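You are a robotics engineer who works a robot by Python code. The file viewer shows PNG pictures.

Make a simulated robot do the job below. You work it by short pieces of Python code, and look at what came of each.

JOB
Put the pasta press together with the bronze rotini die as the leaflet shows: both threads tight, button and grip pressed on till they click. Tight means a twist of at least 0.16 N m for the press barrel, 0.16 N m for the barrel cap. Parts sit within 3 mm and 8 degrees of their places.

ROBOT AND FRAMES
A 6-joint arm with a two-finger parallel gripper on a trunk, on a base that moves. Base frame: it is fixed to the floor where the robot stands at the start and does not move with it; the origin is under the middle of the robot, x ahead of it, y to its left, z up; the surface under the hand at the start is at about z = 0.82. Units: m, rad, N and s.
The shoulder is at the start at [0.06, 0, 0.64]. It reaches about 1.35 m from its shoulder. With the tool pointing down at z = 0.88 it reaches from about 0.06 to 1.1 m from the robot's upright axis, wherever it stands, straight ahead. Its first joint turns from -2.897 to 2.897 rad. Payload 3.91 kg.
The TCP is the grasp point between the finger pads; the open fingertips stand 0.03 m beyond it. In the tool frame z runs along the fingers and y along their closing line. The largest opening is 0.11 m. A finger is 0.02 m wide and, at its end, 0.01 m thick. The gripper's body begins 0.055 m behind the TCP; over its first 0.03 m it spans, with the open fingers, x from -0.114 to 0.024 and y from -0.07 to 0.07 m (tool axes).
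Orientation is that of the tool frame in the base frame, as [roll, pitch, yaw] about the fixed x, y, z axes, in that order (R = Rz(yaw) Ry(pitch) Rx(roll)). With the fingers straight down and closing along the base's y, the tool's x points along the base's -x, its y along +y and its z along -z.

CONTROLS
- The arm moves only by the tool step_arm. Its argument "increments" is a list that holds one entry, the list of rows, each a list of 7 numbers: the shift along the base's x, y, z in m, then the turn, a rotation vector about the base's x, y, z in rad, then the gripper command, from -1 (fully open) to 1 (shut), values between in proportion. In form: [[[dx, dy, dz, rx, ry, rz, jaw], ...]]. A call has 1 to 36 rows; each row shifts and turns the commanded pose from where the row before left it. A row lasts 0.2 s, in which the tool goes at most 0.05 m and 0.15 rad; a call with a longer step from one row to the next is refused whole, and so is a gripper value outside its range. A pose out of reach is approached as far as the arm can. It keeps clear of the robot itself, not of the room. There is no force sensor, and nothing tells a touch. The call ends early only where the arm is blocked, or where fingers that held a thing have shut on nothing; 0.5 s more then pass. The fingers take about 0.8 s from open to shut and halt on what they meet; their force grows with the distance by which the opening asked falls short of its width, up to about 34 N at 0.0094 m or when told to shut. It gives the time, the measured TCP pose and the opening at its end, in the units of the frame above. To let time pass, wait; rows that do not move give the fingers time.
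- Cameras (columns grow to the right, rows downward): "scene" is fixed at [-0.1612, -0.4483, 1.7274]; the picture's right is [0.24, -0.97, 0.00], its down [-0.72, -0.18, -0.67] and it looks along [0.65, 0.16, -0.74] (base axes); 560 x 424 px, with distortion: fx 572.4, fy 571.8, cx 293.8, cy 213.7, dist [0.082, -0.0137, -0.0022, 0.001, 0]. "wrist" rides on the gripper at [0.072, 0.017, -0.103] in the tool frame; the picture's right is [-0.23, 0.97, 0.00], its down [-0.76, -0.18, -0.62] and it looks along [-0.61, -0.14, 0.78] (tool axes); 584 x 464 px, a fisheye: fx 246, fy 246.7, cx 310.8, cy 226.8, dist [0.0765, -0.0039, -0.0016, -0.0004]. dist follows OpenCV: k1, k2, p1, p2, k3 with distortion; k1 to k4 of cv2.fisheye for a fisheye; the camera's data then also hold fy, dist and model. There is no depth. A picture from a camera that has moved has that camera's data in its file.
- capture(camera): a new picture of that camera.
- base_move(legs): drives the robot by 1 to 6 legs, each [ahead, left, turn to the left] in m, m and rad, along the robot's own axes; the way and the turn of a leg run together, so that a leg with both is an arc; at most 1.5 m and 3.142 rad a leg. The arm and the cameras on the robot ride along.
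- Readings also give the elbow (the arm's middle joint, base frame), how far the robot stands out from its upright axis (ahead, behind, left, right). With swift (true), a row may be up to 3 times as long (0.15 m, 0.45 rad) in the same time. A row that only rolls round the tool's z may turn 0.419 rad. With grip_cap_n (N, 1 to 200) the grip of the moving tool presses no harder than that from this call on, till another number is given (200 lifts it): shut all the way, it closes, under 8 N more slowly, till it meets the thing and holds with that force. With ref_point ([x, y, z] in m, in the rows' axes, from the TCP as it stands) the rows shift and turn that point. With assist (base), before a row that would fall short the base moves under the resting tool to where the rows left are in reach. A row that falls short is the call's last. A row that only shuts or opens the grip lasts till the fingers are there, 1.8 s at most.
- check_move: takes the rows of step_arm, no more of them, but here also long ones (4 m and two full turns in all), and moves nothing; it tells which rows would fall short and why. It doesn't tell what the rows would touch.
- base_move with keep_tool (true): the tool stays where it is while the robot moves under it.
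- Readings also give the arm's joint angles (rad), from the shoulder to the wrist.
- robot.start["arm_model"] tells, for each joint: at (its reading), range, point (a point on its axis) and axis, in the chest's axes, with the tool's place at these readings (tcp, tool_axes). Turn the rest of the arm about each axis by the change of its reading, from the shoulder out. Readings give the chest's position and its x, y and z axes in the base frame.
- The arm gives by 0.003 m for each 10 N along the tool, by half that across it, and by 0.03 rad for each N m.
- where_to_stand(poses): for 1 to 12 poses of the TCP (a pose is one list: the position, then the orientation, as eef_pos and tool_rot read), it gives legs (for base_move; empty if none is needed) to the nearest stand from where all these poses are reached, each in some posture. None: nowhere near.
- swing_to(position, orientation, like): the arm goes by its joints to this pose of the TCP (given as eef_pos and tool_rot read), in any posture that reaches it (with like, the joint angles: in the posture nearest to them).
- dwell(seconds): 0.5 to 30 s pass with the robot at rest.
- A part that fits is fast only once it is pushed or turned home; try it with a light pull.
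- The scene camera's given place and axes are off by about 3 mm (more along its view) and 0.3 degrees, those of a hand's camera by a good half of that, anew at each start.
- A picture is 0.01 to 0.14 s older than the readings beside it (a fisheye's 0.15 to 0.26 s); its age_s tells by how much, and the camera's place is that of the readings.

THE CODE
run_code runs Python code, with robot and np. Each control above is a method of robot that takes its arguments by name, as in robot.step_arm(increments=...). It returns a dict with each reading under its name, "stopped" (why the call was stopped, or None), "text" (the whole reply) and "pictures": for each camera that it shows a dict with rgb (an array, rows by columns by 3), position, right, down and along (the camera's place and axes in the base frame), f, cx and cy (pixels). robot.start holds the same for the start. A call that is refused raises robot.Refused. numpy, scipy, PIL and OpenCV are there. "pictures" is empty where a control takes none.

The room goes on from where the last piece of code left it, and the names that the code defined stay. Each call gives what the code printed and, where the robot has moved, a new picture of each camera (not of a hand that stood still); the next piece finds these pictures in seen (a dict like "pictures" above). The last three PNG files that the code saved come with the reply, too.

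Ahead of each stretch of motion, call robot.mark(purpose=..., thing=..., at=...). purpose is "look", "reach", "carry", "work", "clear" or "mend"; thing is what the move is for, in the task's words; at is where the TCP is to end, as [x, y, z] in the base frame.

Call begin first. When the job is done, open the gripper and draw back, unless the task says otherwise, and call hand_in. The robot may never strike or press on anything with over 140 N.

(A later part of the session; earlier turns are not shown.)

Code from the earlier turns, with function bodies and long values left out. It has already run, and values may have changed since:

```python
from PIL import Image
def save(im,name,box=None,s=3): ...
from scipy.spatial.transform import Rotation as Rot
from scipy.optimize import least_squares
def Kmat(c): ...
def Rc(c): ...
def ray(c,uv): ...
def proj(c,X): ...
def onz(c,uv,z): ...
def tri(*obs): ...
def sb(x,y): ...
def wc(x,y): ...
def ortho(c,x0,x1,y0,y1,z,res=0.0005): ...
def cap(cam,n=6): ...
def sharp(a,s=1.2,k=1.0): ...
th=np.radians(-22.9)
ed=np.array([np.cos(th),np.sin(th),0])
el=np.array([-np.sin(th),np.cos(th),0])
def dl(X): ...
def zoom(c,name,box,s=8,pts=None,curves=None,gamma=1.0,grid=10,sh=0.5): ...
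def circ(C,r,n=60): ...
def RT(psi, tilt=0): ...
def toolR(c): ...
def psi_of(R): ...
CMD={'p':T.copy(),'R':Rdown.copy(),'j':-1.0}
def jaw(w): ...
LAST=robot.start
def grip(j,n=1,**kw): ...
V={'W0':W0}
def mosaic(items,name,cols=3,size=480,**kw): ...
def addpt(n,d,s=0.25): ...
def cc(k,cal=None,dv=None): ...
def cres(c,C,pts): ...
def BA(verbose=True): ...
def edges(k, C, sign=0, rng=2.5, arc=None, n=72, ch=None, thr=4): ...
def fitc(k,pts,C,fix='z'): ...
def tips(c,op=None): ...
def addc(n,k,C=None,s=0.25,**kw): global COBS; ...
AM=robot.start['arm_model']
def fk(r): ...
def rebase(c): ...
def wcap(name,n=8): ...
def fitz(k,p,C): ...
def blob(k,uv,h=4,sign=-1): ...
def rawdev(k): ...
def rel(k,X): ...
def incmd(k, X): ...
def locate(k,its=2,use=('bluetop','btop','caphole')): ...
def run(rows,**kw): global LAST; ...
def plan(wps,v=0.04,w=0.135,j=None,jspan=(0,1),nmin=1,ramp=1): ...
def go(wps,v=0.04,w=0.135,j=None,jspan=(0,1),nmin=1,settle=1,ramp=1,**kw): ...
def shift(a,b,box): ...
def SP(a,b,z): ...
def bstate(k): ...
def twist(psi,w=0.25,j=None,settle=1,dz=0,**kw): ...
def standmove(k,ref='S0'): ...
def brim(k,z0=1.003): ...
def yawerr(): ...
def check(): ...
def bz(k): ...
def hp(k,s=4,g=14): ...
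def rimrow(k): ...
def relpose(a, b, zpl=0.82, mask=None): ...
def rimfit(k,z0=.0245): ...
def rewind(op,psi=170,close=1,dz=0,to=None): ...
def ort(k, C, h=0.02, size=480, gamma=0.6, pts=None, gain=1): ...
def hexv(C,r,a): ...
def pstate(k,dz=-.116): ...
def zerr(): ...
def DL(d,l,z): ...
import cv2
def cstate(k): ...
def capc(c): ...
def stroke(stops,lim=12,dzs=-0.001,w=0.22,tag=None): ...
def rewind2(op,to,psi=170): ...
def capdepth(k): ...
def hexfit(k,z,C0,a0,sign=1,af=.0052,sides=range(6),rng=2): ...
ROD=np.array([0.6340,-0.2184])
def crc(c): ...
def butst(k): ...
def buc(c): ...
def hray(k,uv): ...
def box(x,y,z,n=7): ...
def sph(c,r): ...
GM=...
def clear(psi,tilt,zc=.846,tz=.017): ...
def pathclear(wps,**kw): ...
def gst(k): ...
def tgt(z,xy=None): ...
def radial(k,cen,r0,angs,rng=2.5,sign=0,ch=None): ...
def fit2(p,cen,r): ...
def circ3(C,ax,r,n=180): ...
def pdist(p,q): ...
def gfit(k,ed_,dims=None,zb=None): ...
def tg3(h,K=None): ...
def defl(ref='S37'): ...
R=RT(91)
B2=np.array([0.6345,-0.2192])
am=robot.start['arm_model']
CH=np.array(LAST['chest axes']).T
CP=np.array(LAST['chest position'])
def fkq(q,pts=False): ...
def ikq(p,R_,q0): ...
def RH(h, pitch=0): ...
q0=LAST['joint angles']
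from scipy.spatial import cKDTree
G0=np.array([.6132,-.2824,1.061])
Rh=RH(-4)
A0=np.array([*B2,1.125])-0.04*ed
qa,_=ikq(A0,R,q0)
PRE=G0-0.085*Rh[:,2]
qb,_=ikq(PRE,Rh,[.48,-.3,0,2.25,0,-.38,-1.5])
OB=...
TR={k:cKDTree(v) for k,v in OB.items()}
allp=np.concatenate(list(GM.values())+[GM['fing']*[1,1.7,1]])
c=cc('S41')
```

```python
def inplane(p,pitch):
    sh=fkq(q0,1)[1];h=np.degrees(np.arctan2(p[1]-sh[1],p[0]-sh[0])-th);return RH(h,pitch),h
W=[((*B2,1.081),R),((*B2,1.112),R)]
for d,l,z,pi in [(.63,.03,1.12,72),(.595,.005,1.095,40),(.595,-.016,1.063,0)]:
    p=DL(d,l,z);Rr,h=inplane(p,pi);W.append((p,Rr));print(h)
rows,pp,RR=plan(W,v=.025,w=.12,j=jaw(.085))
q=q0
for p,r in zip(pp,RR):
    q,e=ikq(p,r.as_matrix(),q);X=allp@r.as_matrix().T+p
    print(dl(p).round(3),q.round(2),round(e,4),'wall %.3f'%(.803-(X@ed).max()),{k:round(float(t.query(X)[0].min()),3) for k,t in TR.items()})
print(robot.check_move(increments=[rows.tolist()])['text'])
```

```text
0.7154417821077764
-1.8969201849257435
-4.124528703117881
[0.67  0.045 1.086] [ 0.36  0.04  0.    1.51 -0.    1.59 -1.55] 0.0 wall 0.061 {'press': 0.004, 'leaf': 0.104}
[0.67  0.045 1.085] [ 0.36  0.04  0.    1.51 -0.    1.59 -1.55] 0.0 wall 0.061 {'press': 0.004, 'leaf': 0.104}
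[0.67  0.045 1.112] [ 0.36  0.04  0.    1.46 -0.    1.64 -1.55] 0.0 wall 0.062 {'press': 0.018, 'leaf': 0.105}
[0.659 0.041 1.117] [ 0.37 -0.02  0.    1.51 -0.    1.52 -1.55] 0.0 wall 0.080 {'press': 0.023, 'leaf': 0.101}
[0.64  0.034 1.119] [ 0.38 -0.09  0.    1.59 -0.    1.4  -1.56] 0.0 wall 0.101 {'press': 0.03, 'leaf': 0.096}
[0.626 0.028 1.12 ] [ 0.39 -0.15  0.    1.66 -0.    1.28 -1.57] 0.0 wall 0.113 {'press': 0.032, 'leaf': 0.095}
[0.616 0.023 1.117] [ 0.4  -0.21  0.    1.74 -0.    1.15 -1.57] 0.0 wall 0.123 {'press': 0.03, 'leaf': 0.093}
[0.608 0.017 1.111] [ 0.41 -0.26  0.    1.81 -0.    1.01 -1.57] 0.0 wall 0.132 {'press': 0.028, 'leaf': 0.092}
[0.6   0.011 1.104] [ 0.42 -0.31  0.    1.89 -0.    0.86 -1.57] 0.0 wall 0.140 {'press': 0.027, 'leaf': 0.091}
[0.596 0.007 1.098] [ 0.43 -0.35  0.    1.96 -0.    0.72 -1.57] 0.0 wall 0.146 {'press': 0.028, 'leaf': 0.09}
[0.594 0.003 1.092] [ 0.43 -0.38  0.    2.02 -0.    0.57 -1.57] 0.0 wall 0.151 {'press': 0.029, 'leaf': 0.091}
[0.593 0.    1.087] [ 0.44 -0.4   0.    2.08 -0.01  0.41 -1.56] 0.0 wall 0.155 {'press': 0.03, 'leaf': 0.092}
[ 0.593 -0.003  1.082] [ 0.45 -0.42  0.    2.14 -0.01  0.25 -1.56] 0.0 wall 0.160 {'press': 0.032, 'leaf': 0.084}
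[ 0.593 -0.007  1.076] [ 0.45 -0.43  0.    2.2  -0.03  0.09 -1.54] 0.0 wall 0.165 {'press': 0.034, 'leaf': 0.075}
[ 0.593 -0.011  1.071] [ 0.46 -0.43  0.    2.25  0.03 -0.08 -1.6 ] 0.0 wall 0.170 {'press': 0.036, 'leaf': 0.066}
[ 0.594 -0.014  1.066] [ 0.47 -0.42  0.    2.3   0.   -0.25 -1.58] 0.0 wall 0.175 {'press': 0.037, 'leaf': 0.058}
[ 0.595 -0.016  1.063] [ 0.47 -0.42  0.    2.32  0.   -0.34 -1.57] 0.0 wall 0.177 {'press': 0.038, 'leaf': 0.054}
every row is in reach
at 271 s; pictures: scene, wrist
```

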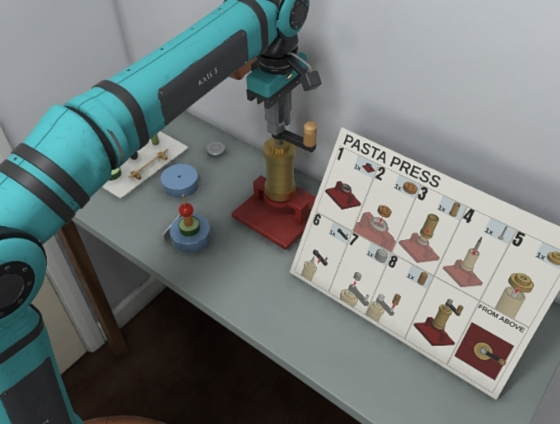

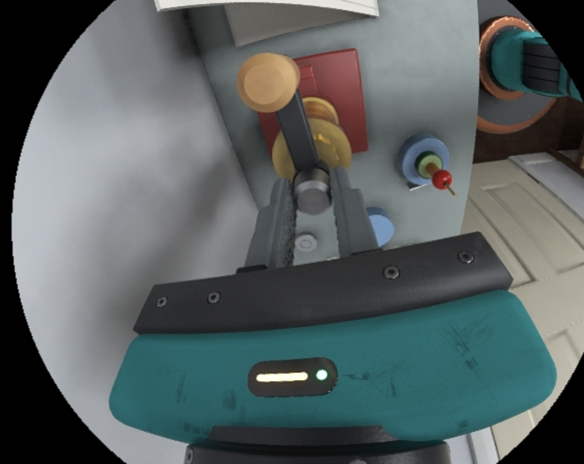

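```python
robot.mark(purpose='clear',thing='button',at=[*B2,1.081])
go([((*B2,1.081),R)],v=.004)
grip(jaw(0.045))
robot.mark(purpose='reach',thing='grip',at=[float(x) for x in W[-1][0]])
go(W[1:],v=.025,w=.12,j=jaw(.078),jspan=(.15,.8),settle=2)
print(LAST['joint angles'])
wcap('W58',8);V['S42']=cap('scene',8)
print(shift('S34','S42',(269,114,287,128)));standmove('S42')
c=cc('W58')
cur=[circ((*G0[:2],1.086),.008),circ((*G0[:2],1.0455),.0116),circ((*G0[:2],1.035),.008)]
mosaic([(c,G0,70,cur),(cc('S42'),(295,140),45)],'a.png',2,700)
```

```text
t 271.7 cmd [ 0.6345 -0.2192  1.081 ] psi 91 e [-1.2 -2.5  0.6] [-1.8 -1.4  2.7] rot [-2.1 -1.8  0.1] [-2.8 -1.7  0. ] fk [-3.3 -1.8  3.7] [-0.5 -2.8  0.6] open 0.023 q7 -1.557 chest [0.0029, -0.0008]
t 272.3 cmd [ 0.6345 -0.2192  1.081 ] psi 91 e [-1.2 -0.1 -0.8] [-1.7 -1.1  0.6] rot [-0.6  0.1  1.4] [-0.2 -0.5  0. ] fk [-3.  -2.   3.1] [-0.9 -3.6  0.5] open 0.0447 q7 -1.557 chest [0.003, -0.0008]
t 276.1 cmd [ 0.5419 -0.2463  1.063 ] psi 86 e [-0.3 -0.1  0.1] [-1.8  0.6  0.6] rot [-3.8  0.8 -1. ] [-4.4  0.2 -2.5] fk [-3.4  1.4  3.3] [-3.1 -4.   0.4] open 0.0788 q7 -1.559 chest [0.001, 0.0]
[0.476, -0.417, 0.0, 2.323, -0.014, -0.339, -1.559]
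(array([-0.19,  0.54]), 0.69)
stand shift (array([-13.2 ,   3.07]), 0.49) (array([-0.16,  0.08]), 0.97)
at 276 s; pictures: scene, wrist, a.png
```

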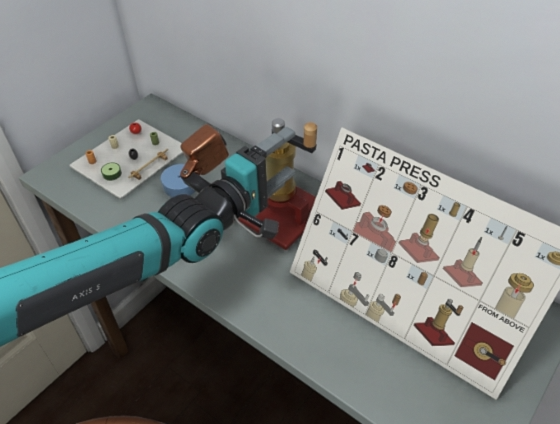

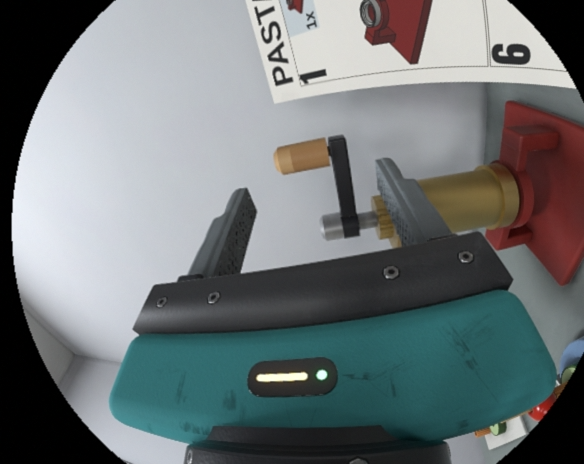

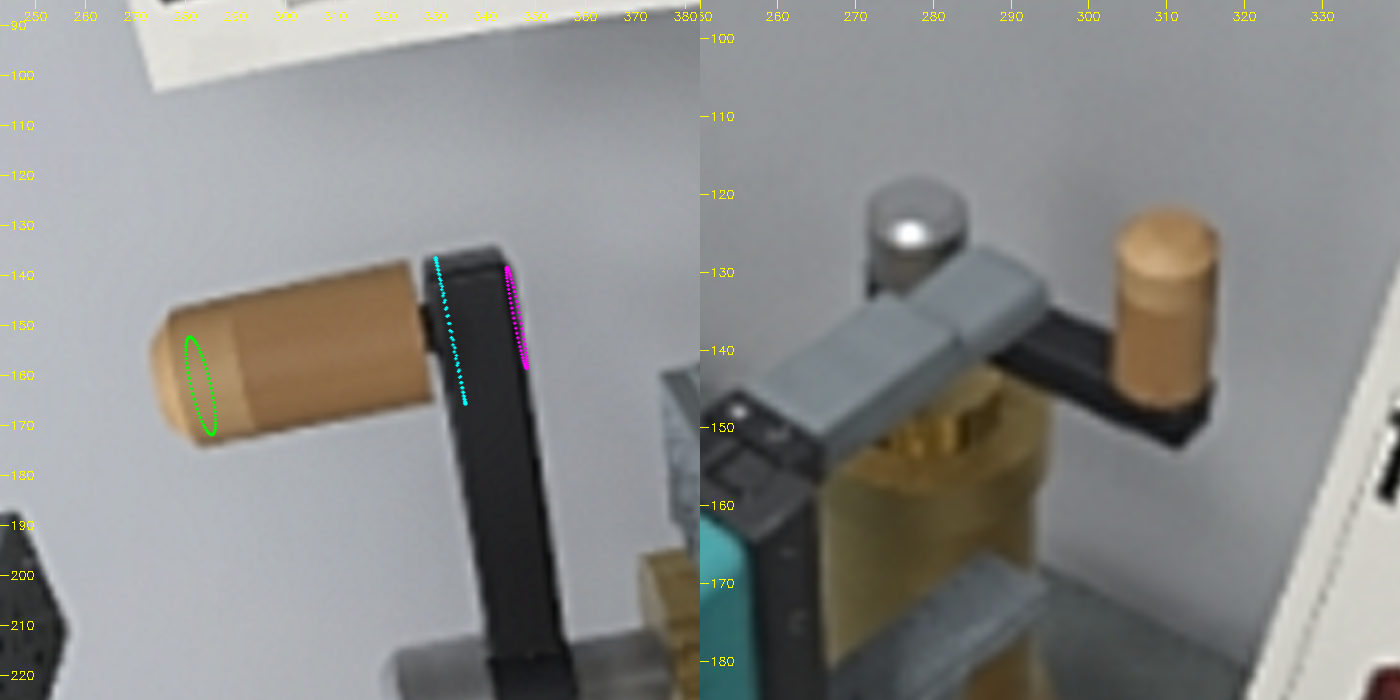

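```python
def rect(k,d0=.6747,l0=-.0216,l=(.075,-.045),z=(1.1,1.0),s=8000,slope=-.07,gamma=.8):
    c=cc(k);L=np.arange(l[0],l[1],-1/s);Z=np.arange(z[0],z[1],-1/s);LL,ZZ=np.meshgrid(L,Z)
    X=(d0+slope*(LL-l0))[...,None]*ed+LL[...,None]*el+ZZ[...,None]*np.array([0,0,1.])
    uv=proj(c,X.reshape(-1,3)).reshape(*LL.shape,2).astype(np.float32)
    a=cv2.remap(sharp(c['rgb'],1.0,.5),uv[...,0],uv[...,1],cv2.INTER_CUBIC);a=(255*(a/255.)**gamma).astype(np.uint8)
    for v in np.arange(np.ceil(l[1]*100),l[0]*100)/100:
        x=int((l[0]-v)*s);cv2.line(a,(x,0),(x,10),(255,255,0),1);cv2.putText(a,'%.0f'%(v*1e3),(x-10,24),0,.45,(255,255,0),1)
        for w in np.arange(np.ceil(z[1]*200),z[0]*200)/200: cv2.circle(a,(x,int((z[0]-w)*s)),1,(255,255,0),-1)
    for v in np.arange(np.ceil(z[1]*100),z[0]*100)/100:
        y=int((z[0]-v)*s);cv2.line(a,(0,y),(10,y),(255,255,0),1);cv2.putText(a,'%.0f'%(v*1e3),(12,y+4),0,.45,(255,255,0),1)
    return a
X,e=tri((cc('W58'),(277.3,159.3)),(cc('S42'),(310.2,125.3)));print(dl(X),e,dl(cc('W58')['position']))
Image.fromarray(rect('W58',s=10000)).save('a.png')
```

```text
[ 0.6722 -0.0248  1.0896] [array([-0.1,  1.1]), array([0.5, 0.2])] [ 0.4873 -0.0805  1.0472]
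at 276 s; pictures: a.png
```

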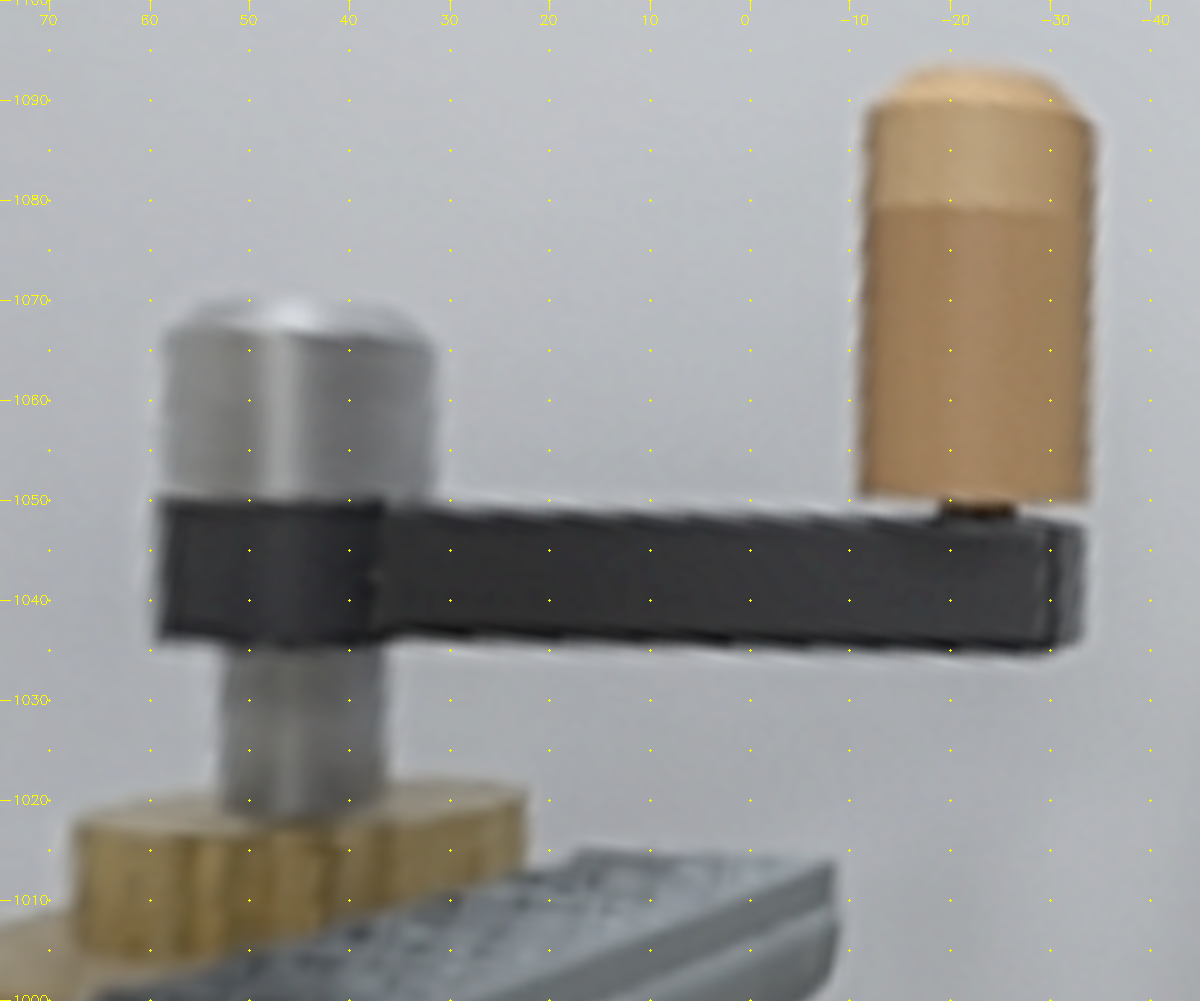

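```python
GP=DL(.6742,-.0228,1.0643);Rh=CMD['R'].copy();PP=GP-.012*Rh[:,2]
robot.mark(purpose='reach',thing='grip',at=[float(x) for x in PP])
go([(PP,Rh)],v=.018,j=jaw(.068),settle=2)
wcap('W59',8);V['S43']=cap('scene',8)
Image.fromarray(rect('W59',s=8000,z=(1.115,1.01))).save('a.png')
mosaic([(cc('S43'),(300,140),40)],'b.png',1,700)
```

```text
t 277.6 cmd [ 0.6015 -0.2779  1.0643] psi 86 e [-0.2 -0.8 -0.2] [-0.9  0.5 -0.4] rot [-1.6  4.2 -2.9] [-1.2  4.2 -1.5] fk [-2.2  0.6  0.9] [-0.   3.1 -0.1] open 0.0668 q7 -1.557 chest [0.0016, -0.0004]
at 278 s; pictures: scene, wrist, a.png, b.png
```

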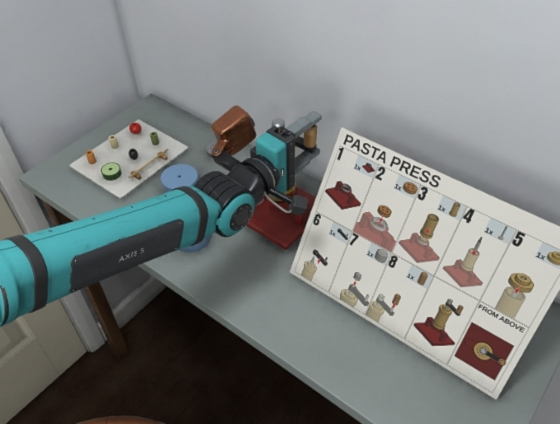

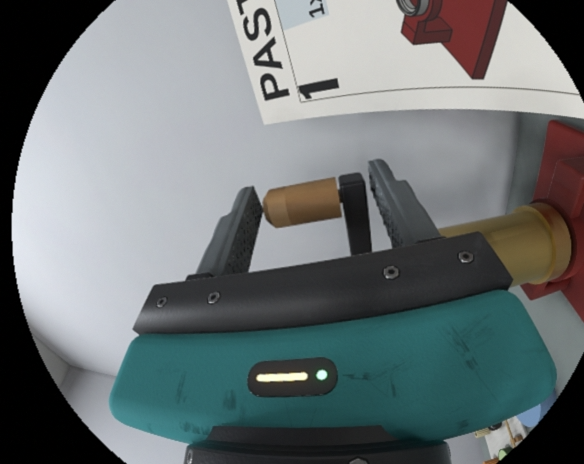

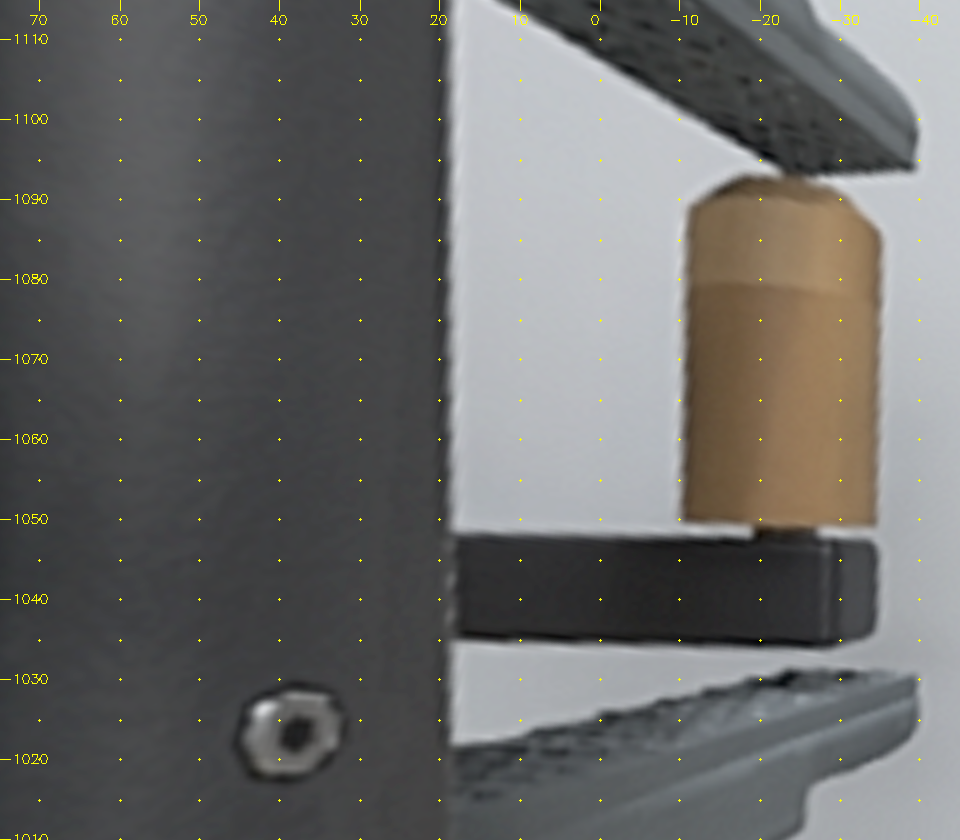

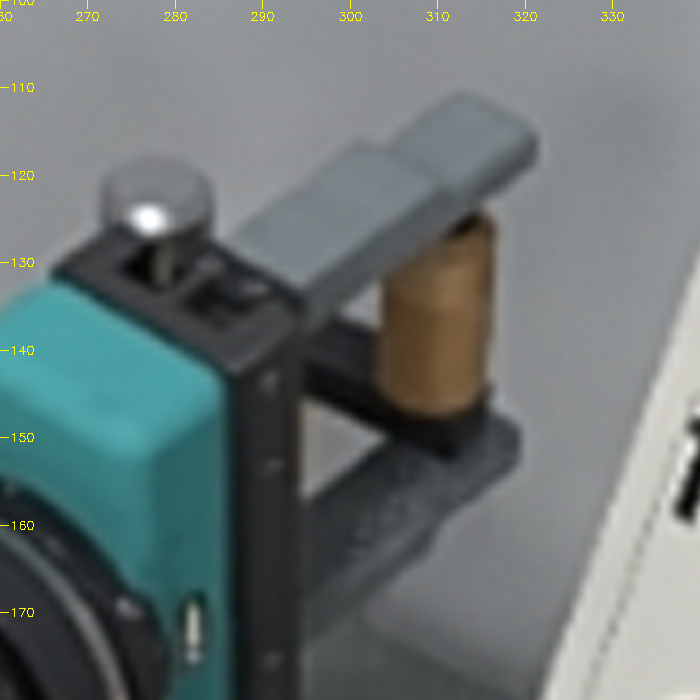

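```python
robot.mark(purpose='work',thing='grip',at=[float(x) for x in PP])
run([[0,0,0,0,0,0,jaw(w)] for w in (.060,.055,.051,.047,.042,.042,.042)])
wcap('W60',8);V['S44']=cap('scene',8)
Image.fromarray(np.hstack([rect(k,s=8000,l=(.025,-.045),z=(1.115,1.01)) for k in('W59','W60')])).save('a.png')
mosaic([(cc('S43'),(300,140),40),(cc('S44'),(300,140),40)],'b.png',2,600);print(shift('S43','S44',(269,114,287,127)))
```

```text
t 293.9 cmd [ 0.6015 -0.2779  1.0643] psi 86 e [-0.4 -0.7 -0.2] [-1.1  0.5 -0.6] rot [-2.6  4.9 -1.8] [-0.3  3.8  1.5] fk [-3.3  0.2  2.1] [-2.5  2.2 -0.6] open 0.0551 q7 -1.555 chest [0.0017, -0.0004]
(array([ 0.1 , -0.07]), 1.0)
at 294 s; pictures: scene, wrist, a.png, b.png
```

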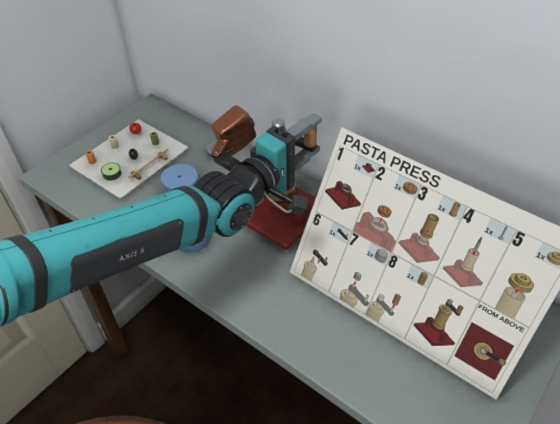

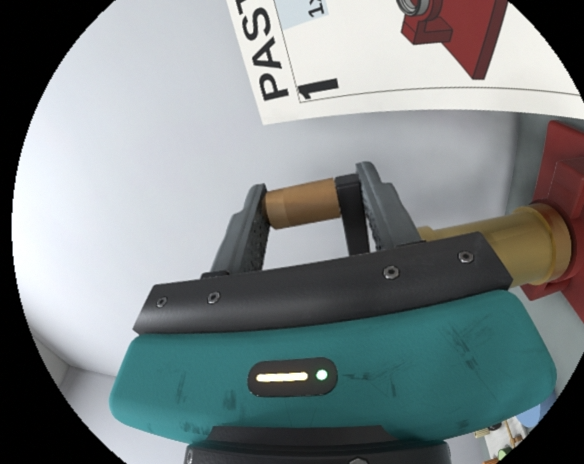

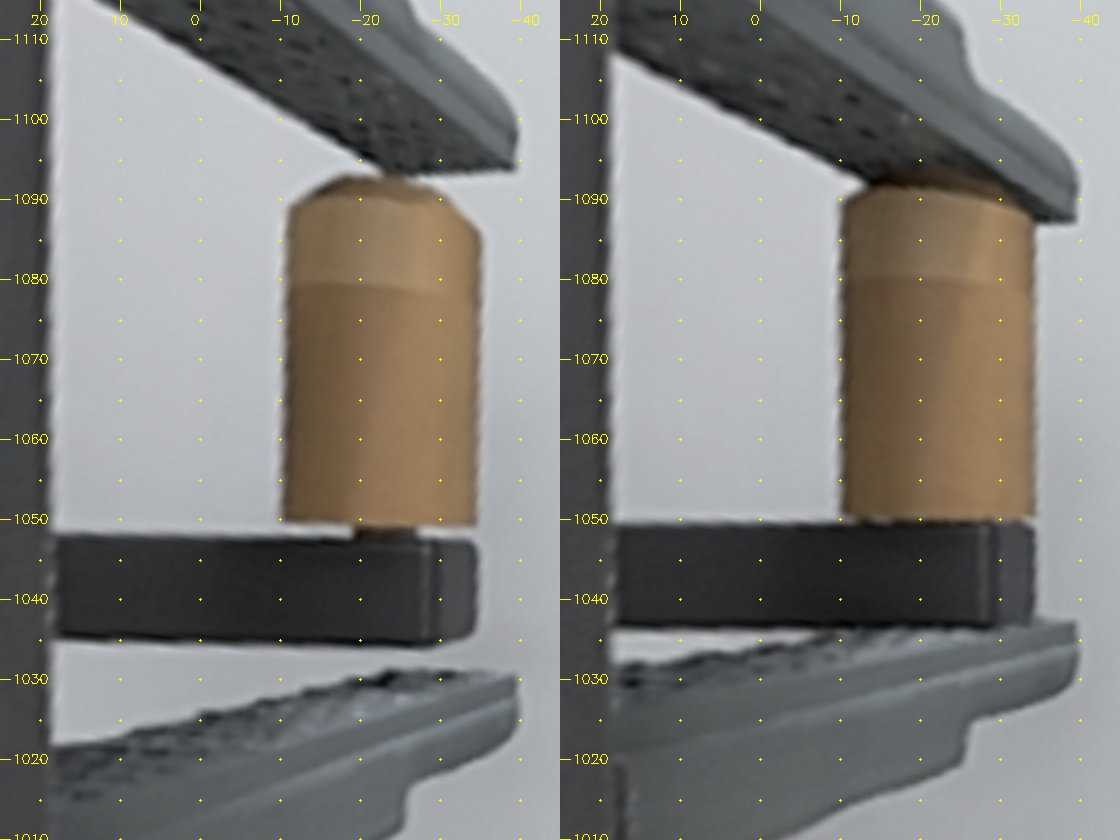

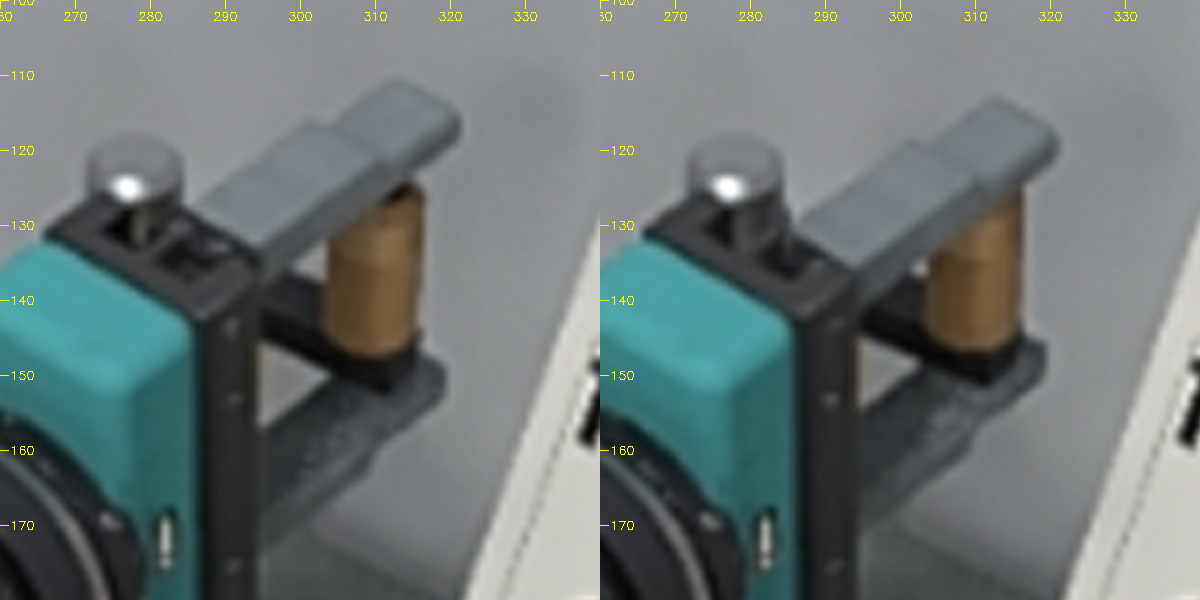

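```python
mosaic([(cc('S41'),(275,215),50),(cc('S41'),(485,352),45),(cc('W57'),(315,100),65)],'a.png',3,600)
```

```text
at 294 s; pictures: a.png
```

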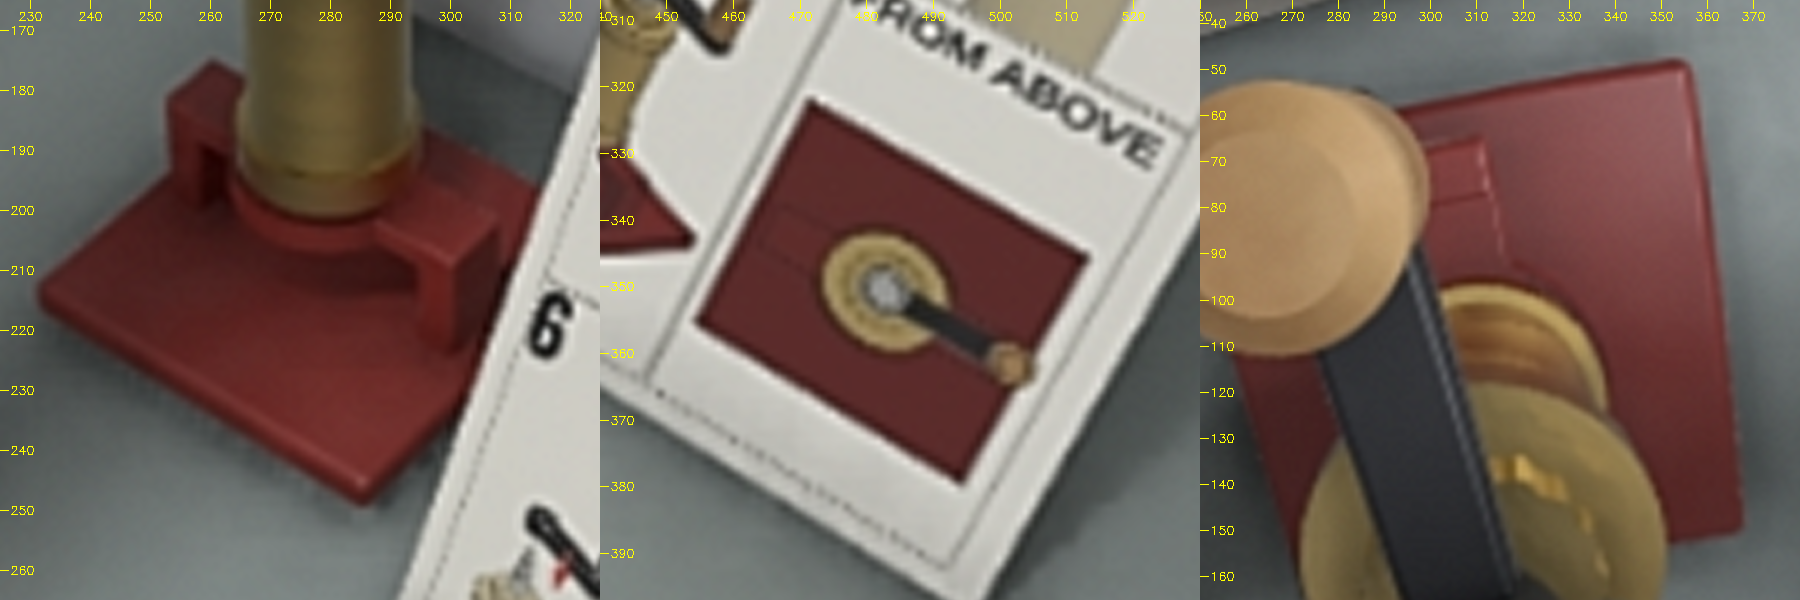

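```python
def ang(k,a,b,z):
    c=cc(k);v=dl(onz(c,b,z))-dl(onz(c,a,z));return round(float(np.degrees(np.arctan2(v[1],v[0]))),1),np.linalg.norm(v).round(3)
print('stand',ang('S41',(231.5,216),(285,249.5),.818),ang('W57',(367.8,149.5),(356.2,48.2),.826))
print('crank',ang('W57',(318,162),(298,89),1.0385),ang('W57',(294.5,163),(275.5,112),1.0505))
print(dl(np.r_[ROD[:2],0]),dl(np.r_[B2,0]))
```

```text
stand (-91.1, np.float64(0.146)) (-91.0, np.float64(0.149))
crank (-87.6, np.float64(0.048)) (-85.1, np.float64(0.032))
[0.669  0.0455 0.    ] [0.6698 0.045  0.    ]
at 294 s; pictures: none, as the robot has not moved
```

```python
AX=np.array([.6342,-.2188,0])
Q=Rot.from_euler('z',np.radians(-4.5)).as_matrix()
P1=AX+Q@(CMD['p']-AX);R1=Q@Rh;G1=AX+Q@(GP-AX)
Rs=RH(-4)@Rot.from_euler('z',np.pi/2).as_matrix();print(Rs.round(2),dl(G1))
G2=np.r_[G1[:2],1.069];P2=G2-.016*Rs[:,2]
W2=[(P1-.042*R1[:,2],R1),(P2-.042*Rs[:,2],Rs)]
robot.mark(purpose='work',thing='crank',at=[float(x) for x in P1])
go([(P1,R1)],v=.003,w=.04)
robot.mark(purpose='clear',thing='grip',at=[float(x) for x in W2[0][0]])
grip(jaw(.068))
rows,pp,RR=plan(W2+[(P2,Rs)],v=.02,w=.14)
q=LAST['joint angles'];ap=np.concatenate(list(GM.values())+[GM['fing']*[1,1.35,1]])
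for p,r in zip(pp,RR):
    q,e=ikq(p,r.as_matrix(),q);X=ap@r.as_matrix().T+p
    print(dl(p).round(3),q.round(2),{k:round(float(t.query(X)[0].min()),3) for k,t in TR.items()})
print(robot.check_move(increments=[rows.tolist()])['text'])
wcap('W61',4);V['S45']=cap('scene',4)
Image.fromarray(np.hstack([rect('W60',s=8000,l=(.025,-.045),z=(1.115,1.01)),rect('W61',d0=.669,slope=0,s=8000,l=(.025,-.045),z=(1.115,1.01))])).save('a.png')
```

```text
[[-0.    0.45  0.89]
 [-0.    0.89 -0.45]
 [-1.   -0.    0.  ]] [ 0.6688 -0.023   1.0643]
t 295.2 cmd [ 0.597  -0.2752  1.0643] psi 81 e [-0.3 -1.  -1.3] [-1.5 -0.6 -0.6] rot [-5.2  1.4  3.1] [-4.4  0.6  4. ] fk [-3.1  0.5  0.8] [-4.3 -0.   4.2] open 0.0551 q7 -1.838 chest [0.0016, -0.0003]
t 295.8 cmd [ 0.597  -0.2752  1.0643] psi 81 e [-2.2 -1.4 -2.2] [-2.4 -0.9 -0.5] rot [-4.4  2.3  4.1] [-6.6  0.8  1. ] fk [-3.7  0.4  1.3] [-3.  -1.4  2.4] open 0.0679 q7 -1.841 chest [0.0016, -0.0003]
[ 0.657 -0.021  1.064] [ 0.43 -0.3   0.    2.24  0.31 -0.39 -1.86] {'press': 0.001, 'leaf': 0.034}
[ 0.645 -0.019  1.064] [ 0.43 -0.32  0.    2.26  0.33 -0.39 -1.88] {'press': 0.0, 'leaf': 0.035}
[ 0.622 -0.016  1.064] [ 0.42 -0.36  0.    2.29  0.36 -0.38 -1.91] {'press': 0.011, 'leaf': 0.043}
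[ 0.615 -0.015  1.064] [ 0.42 -0.38  0.    2.3   0.36 -0.37 -1.87] {'press': 0.018, 'leaf': 0.048}
[ 0.614 -0.015  1.064] [ 0.42 -0.38  0.    2.3   0.34 -0.36 -1.71] {'press': 0.019, 'leaf': 0.053}
[ 0.613 -0.016  1.065] [ 0.43 -0.38  0.    2.29  0.31 -0.35 -1.55] {'press': 0.019, 'leaf': 0.058}
[ 0.613 -0.016  1.065] [ 0.43 -0.38  0.    2.29  0.28 -0.34 -1.39] {'press': 0.016, 'leaf': 0.062}
[ 0.612 -0.017  1.066] [ 0.44 -0.38  0.    2.29  0.25 -0.33 -1.22] {'press': 0.017, 'leaf': 0.064}
[ 0.612 -0.017  1.066] [ 0.45 -0.39  0.    2.29  0.21 -0.33 -1.05] {'press': 0.018, 'leaf': 0.063}
[ 0.611 -0.017  1.067] [ 0.45 -0.39  0.    2.29  0.17 -0.32 -0.88] {'press': 0.018, 'leaf': 0.061}
[ 0.611 -0.017  1.068] [ 0.46 -0.39  0.    2.29  0.13 -0.32 -0.71] {'press': 0.018, 'leaf': 0.06}
[ 0.611 -0.018  1.068] [ 0.46 -0.39  0.    2.29  0.09 -0.32 -0.54] {'press': 0.018, 'leaf': 0.058}
[ 0.611 -0.018  1.069] [ 0.47 -0.39  0.    2.29  0.05 -0.32 -0.36] {'press': 0.017, 'leaf': 0.056}
[ 0.611 -0.018  1.069] [ 0.47 -0.39  0.    2.29  0.02 -0.33 -0.2 ] {'press': 0.018, 'leaf': 0.054}
[ 0.611 -0.019  1.069] [ 0.48 -0.39  0.    2.29 -0.01 -0.34 -0.03] {'press': 0.018, 'leaf': 0.051}
[ 0.617 -0.02   1.069] [ 0.48 -0.37  0.    2.29 -0.02 -0.34  0.02] {'press': 0.014, 'leaf': 0.044}
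[ 0.641 -0.021  1.069] [ 0.48 -0.33  0.    2.26 -0.02 -0.36  0.02] {'press': 0.008, 'leaf': 0.024}
[ 0.653 -0.022  1.069] [ 0.48 -0.31  0.    2.24 -0.02 -0.36  0.02] {'press': 0.008, 'leaf': 0.014}
every row is in reach
at 296 s; pictures: scene, wrist, a.png
```

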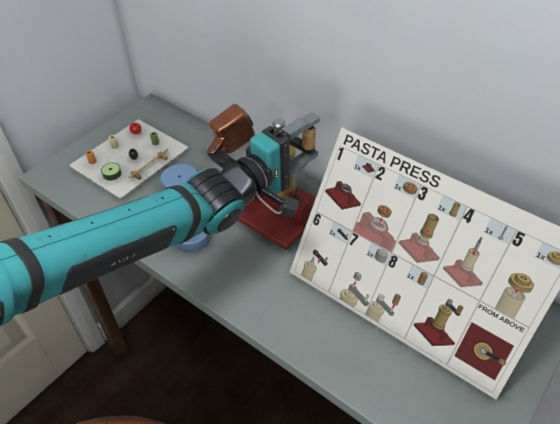

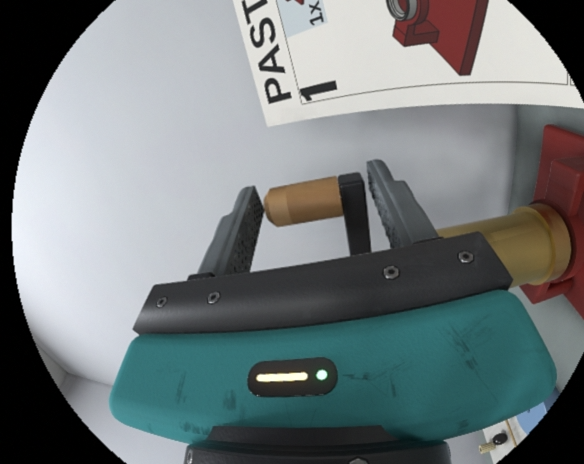

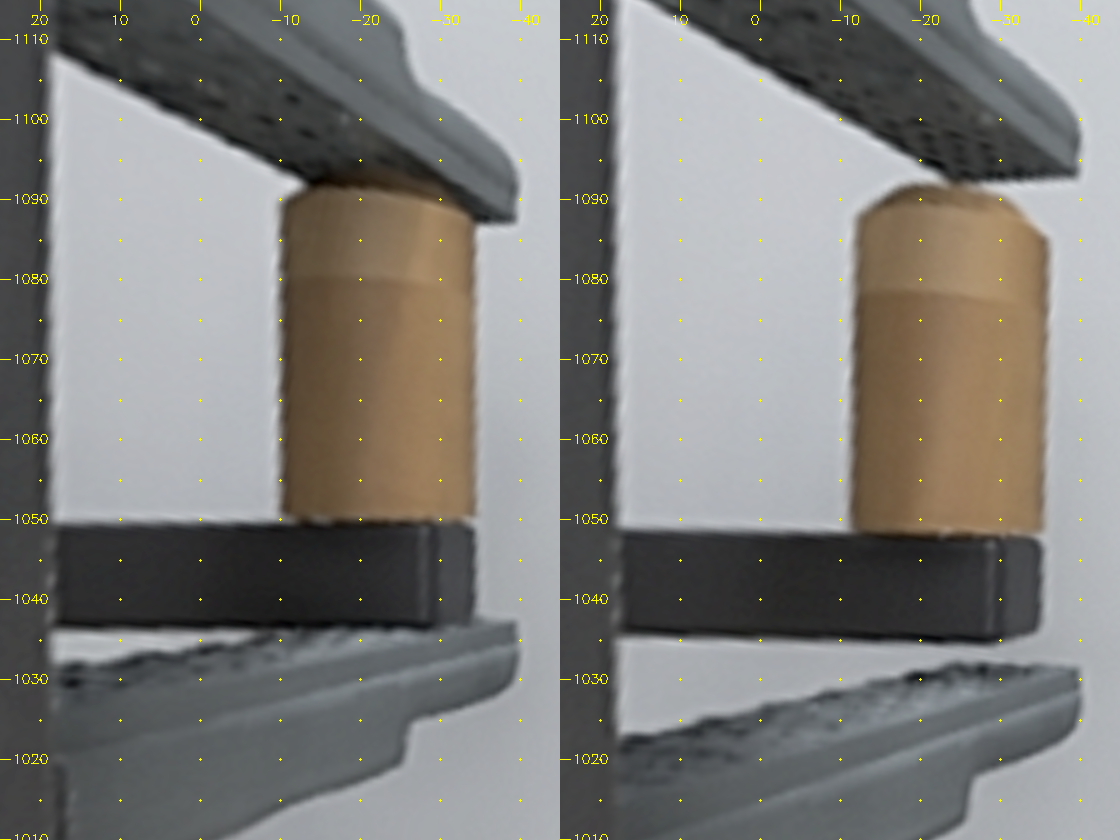

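```python
P2=P2-.0004*el
robot.mark(purpose='reach',thing='grip',at=[float(x) for x in P2])
go([W2[0],(P2-.042*Rs[:,2],Rs),(P2,Rs)],v=.016,w=.14,j=jaw(.04),jspan=(.3,.7),settle=2)
wcap('W62',4);V['S46']=cap('scene',4)
c=cc('W62');fl=[P2+Rs@np.array([x,y,z]) for y in(-LAST['opening']/2,LAST['opening']/2) for x in(-.01,.01) for z in np.linspace(-.02,.03,12)]
cur=[np.array(fl),circ((*(G2-.0004*el)[:2],1.048),.0116),circ((*(G2-.0004*el)[:2],1.086),.0116)]
mosaic([(c,G2,70,cur),(cc('S46'),(300,140),40,cur)],'a.png',2,700)
```

```text
t 299.9 cmd [ 0.5928 -0.2746  1.069 ] psi -172 e [-0.6 -0.5 -0.4] [-0.6  0.9 -1.4] rot [-1.6  4.8 -4.4] [-0.3  0.7 -5.5] fk [-2.8  1.5  1.9] [-0.4 -1.3 -4.9] open 0.0401 q7 0.009 chest [0.0015, -0.0003]
at 300 s; pictures: scene, wrist, a.png
```

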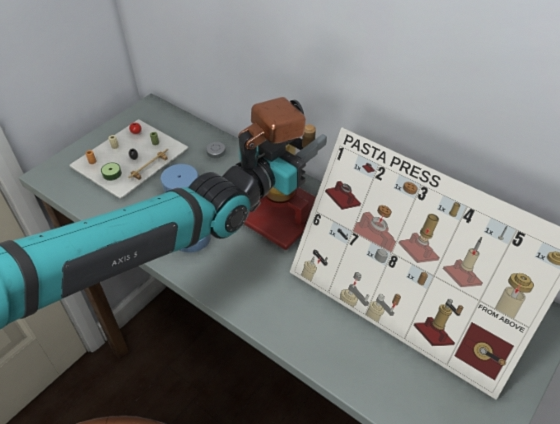

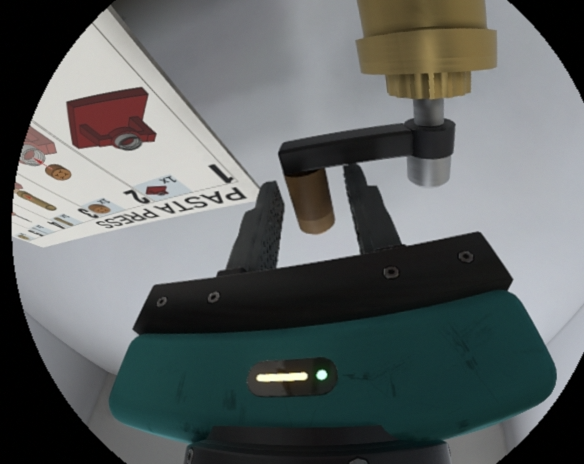

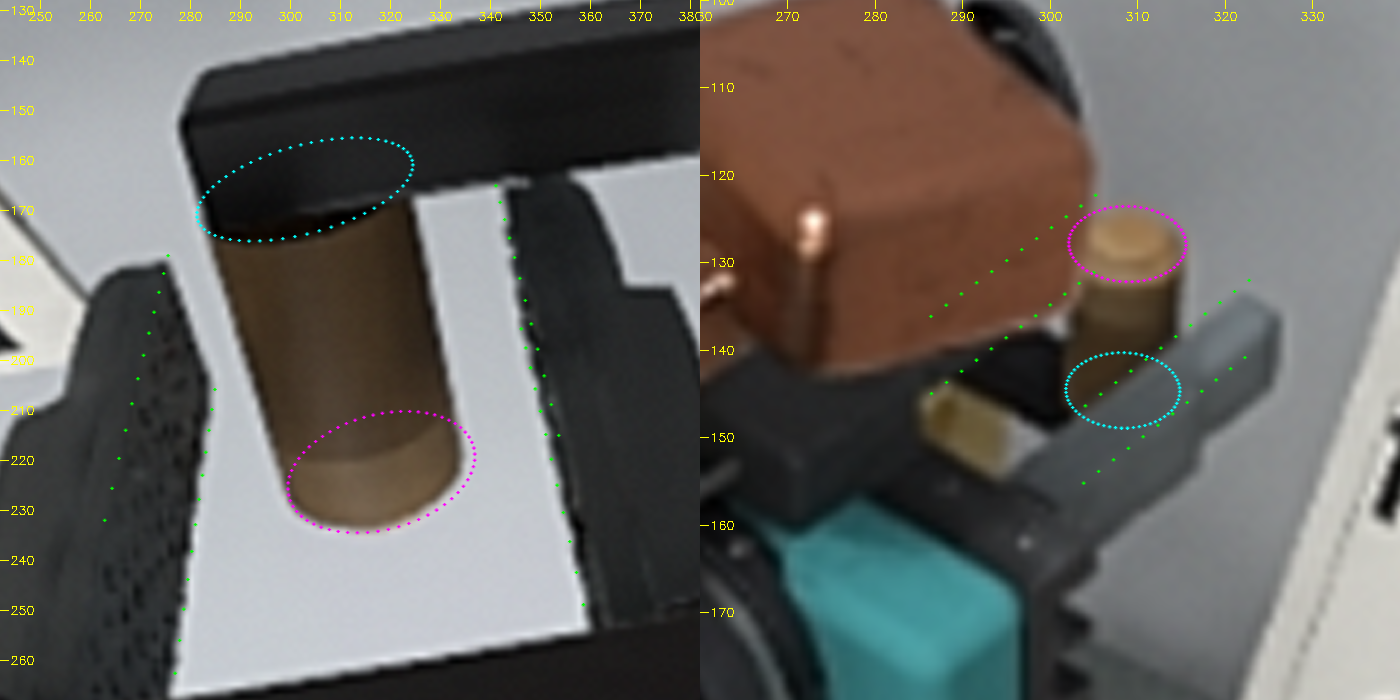

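```python
robot.mark(purpose='work',thing='grip',at=[float(x) for x in P2+[0,0,.005]])
grip(1,grip_cap_n=9)
go([(P2+[0,0,.005]+.0004*el,Rs)],v=.002,settle=2)
wcap('W63',4)
mosaic([(cc('W62'),(370,150),100),(cc('W63'),(370,150),100)],'a.png',2,750,gamma=.7,grid=20)
for n,b in dict(crank_end=(272,135,310,160),grip_top=(296,215,338,240),hub=(405,115,462,158),button=(402,165,456,192),cap=(350,30,500,80)).items(): print(n,shift('W62','W63',b))
```

```text
t 301.5 cmd [ 0.5928 -0.2746  1.069 ] psi -172 e [-0.6 -0.7 -0.5] [-1.8  0.5  0.5] rot [ 0.3  4.7 -4.6] [ 0.7  3.7 -5.7] fk [-2.7  1.5  1.4] [ 1.1  3.4 -4.2] open 0.0224 q7 0.01 chest [0.0014, -0.0003]
t 302.8 cmd [ 0.5929 -0.2742  1.074 ] psi -3 e [ 0.2 -0.7 -0.6] [-0.4  1.4 -0.4] rot [-4.1  7.7 -4.3] [-2.5  8.4 -4.5] fk [-2.8  1.2  0.7] [-2.5  7.8 -4.4] open 0.0224 q7 0.005 chest [0.0017, -0.0003]
crank_end (array([0.03, 0.92]), 0.98)
grip_top (array([2.55, 0.83]), 0.72)
hub (array([ 1.39, -3.6 ]), 0.96)
button (array([ 1.17, -2.62]), 0.98)
cap (array([  0.78, -13.11]), 0.8)
at 303 s; pictures: scene, wrist, a.png
```

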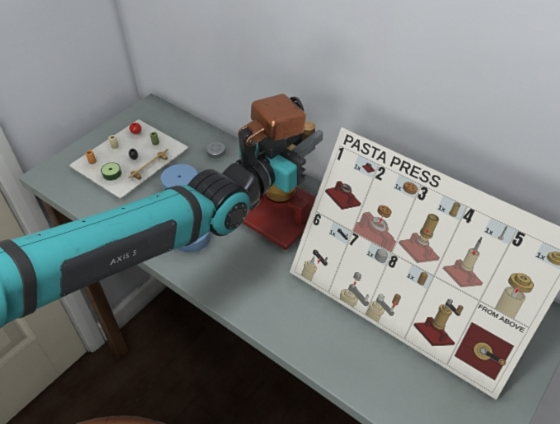

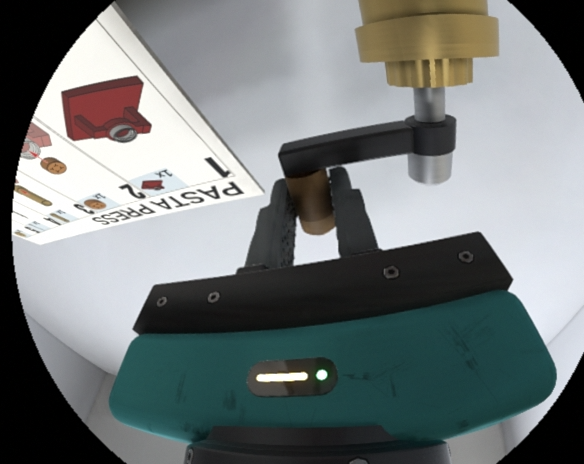

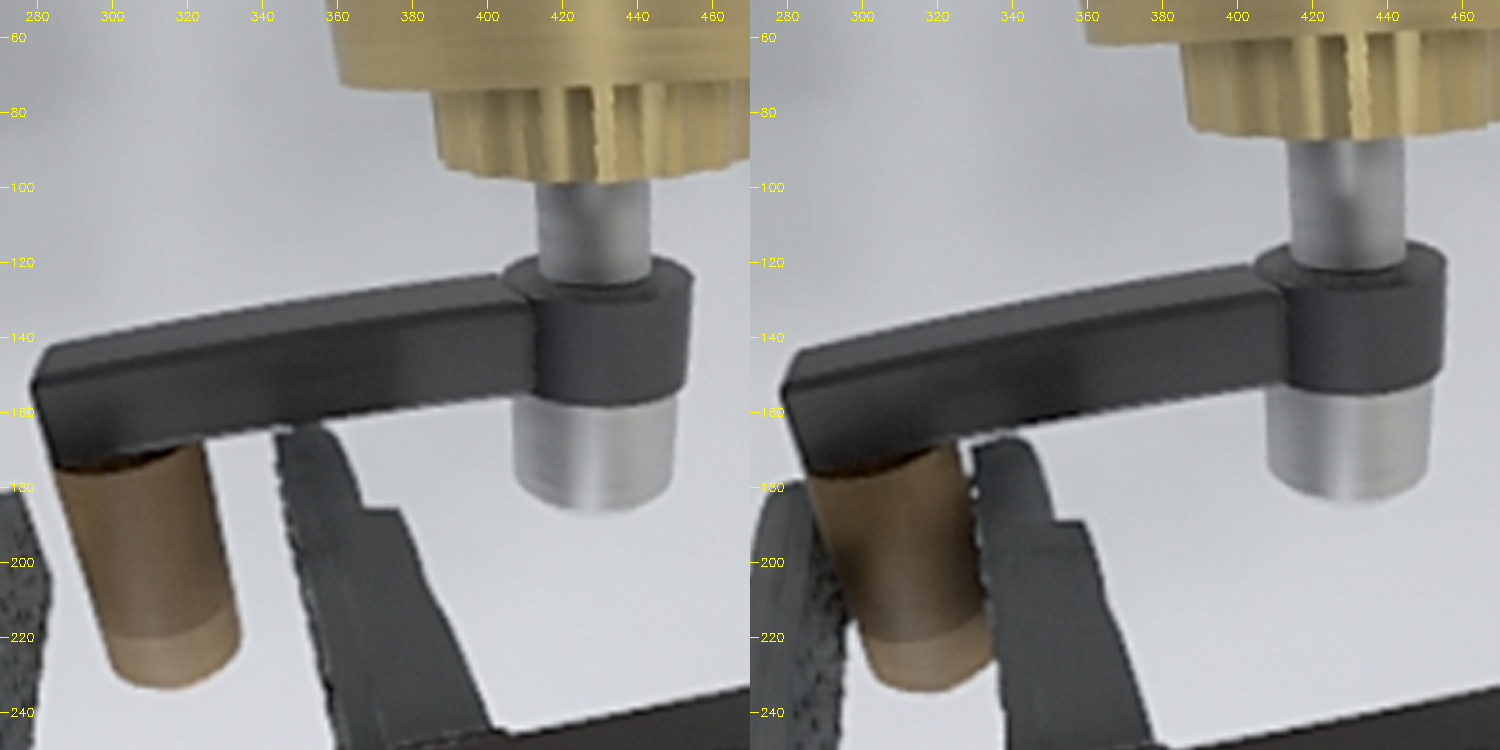

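```python
robot.mark(purpose='work',thing='grip',at=[float(x) for x in P2])
go([(P2+.0004*el,Rs)],v=.003)
PE=P2-.13*Rs[:,2]+[0,0,.03]
robot.mark(purpose='clear',thing='grip',at=[float(x) for x in PE])
grip(jaw(.042),grip_cap_n=200)
WE=[(P2-.05*Rs[:,2]+[0,0,.005],Rs),(PE,Rs)]
print(robot.check_move(increments=[plan(WE,v=.03)[0].tolist()])['text'])
go(WE,v=.03,j=-1,jspan=(.45,1),settle=2)
wcap('W64',6);V['S47']=cap('scene',6)
print('button',shift('S34','S47',(269,114,287,128)),shift('S43','S47',(269,114,287,126)))
Image.fromarray(np.hstack([rect('W58',s=6000),rect('W64',d0=.669,slope=0,s=6000)])).save('a.png')
Image.fromarray(np.hstack([cv2.resize(V[k]['rgb'],None,fx=1.5,fy=1.5,interpolation=cv2.INTER_CUBIC) for k in('S0','S47')])).save('b.png')
```

```text
t 303.9 cmd [ 0.5929 -0.2742  1.069 ] psi -179 e [-0.4 -0.4  0.3] [-1.1 -0.1  0.3] rot [-0.6  6.1 -4.5] [ 0.1  6.8 -5.7] fk [-2.6  0.9  2.6] [ 1.4  2.2 -5. ] open 0.0224 q7 0.009 chest [0.0015, -0.0003]
t 304.5 cmd [ 0.5929 -0.2742  1.069 ] psi -179 e [-0.3 -0.8  0.1] [-0.9 -0.6  0. ] rot [-0.   6.9 -4.6] [ 0.9  7.7 -6.7] fk [-2.9  0.1  2.2] [-0.2  5.3 -5.6] open 0.0416 q7 0.01 chest [0.0015, -0.0003]
every row is in reach
t 307.3 cmd [ 0.4768 -0.2157  1.099 ] psi -2 e [ 0.5  0.5 -0.3] [-0.6  0.8 -0.1] rot [-1.3  4.3 -4. ] [-1.6  5.6 -5.5] fk [-2.8  0.5  2. ] [-3.1  3.5 -5.4] open 0.1098 q7 0.045 chest [0.0005, 0.0002]
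button (array([0.38, 1.06]), 0.65) (array([0.51, 0.27]), 0.99)
at 307 s; pictures: scene, wrist, a.png, b.png
```

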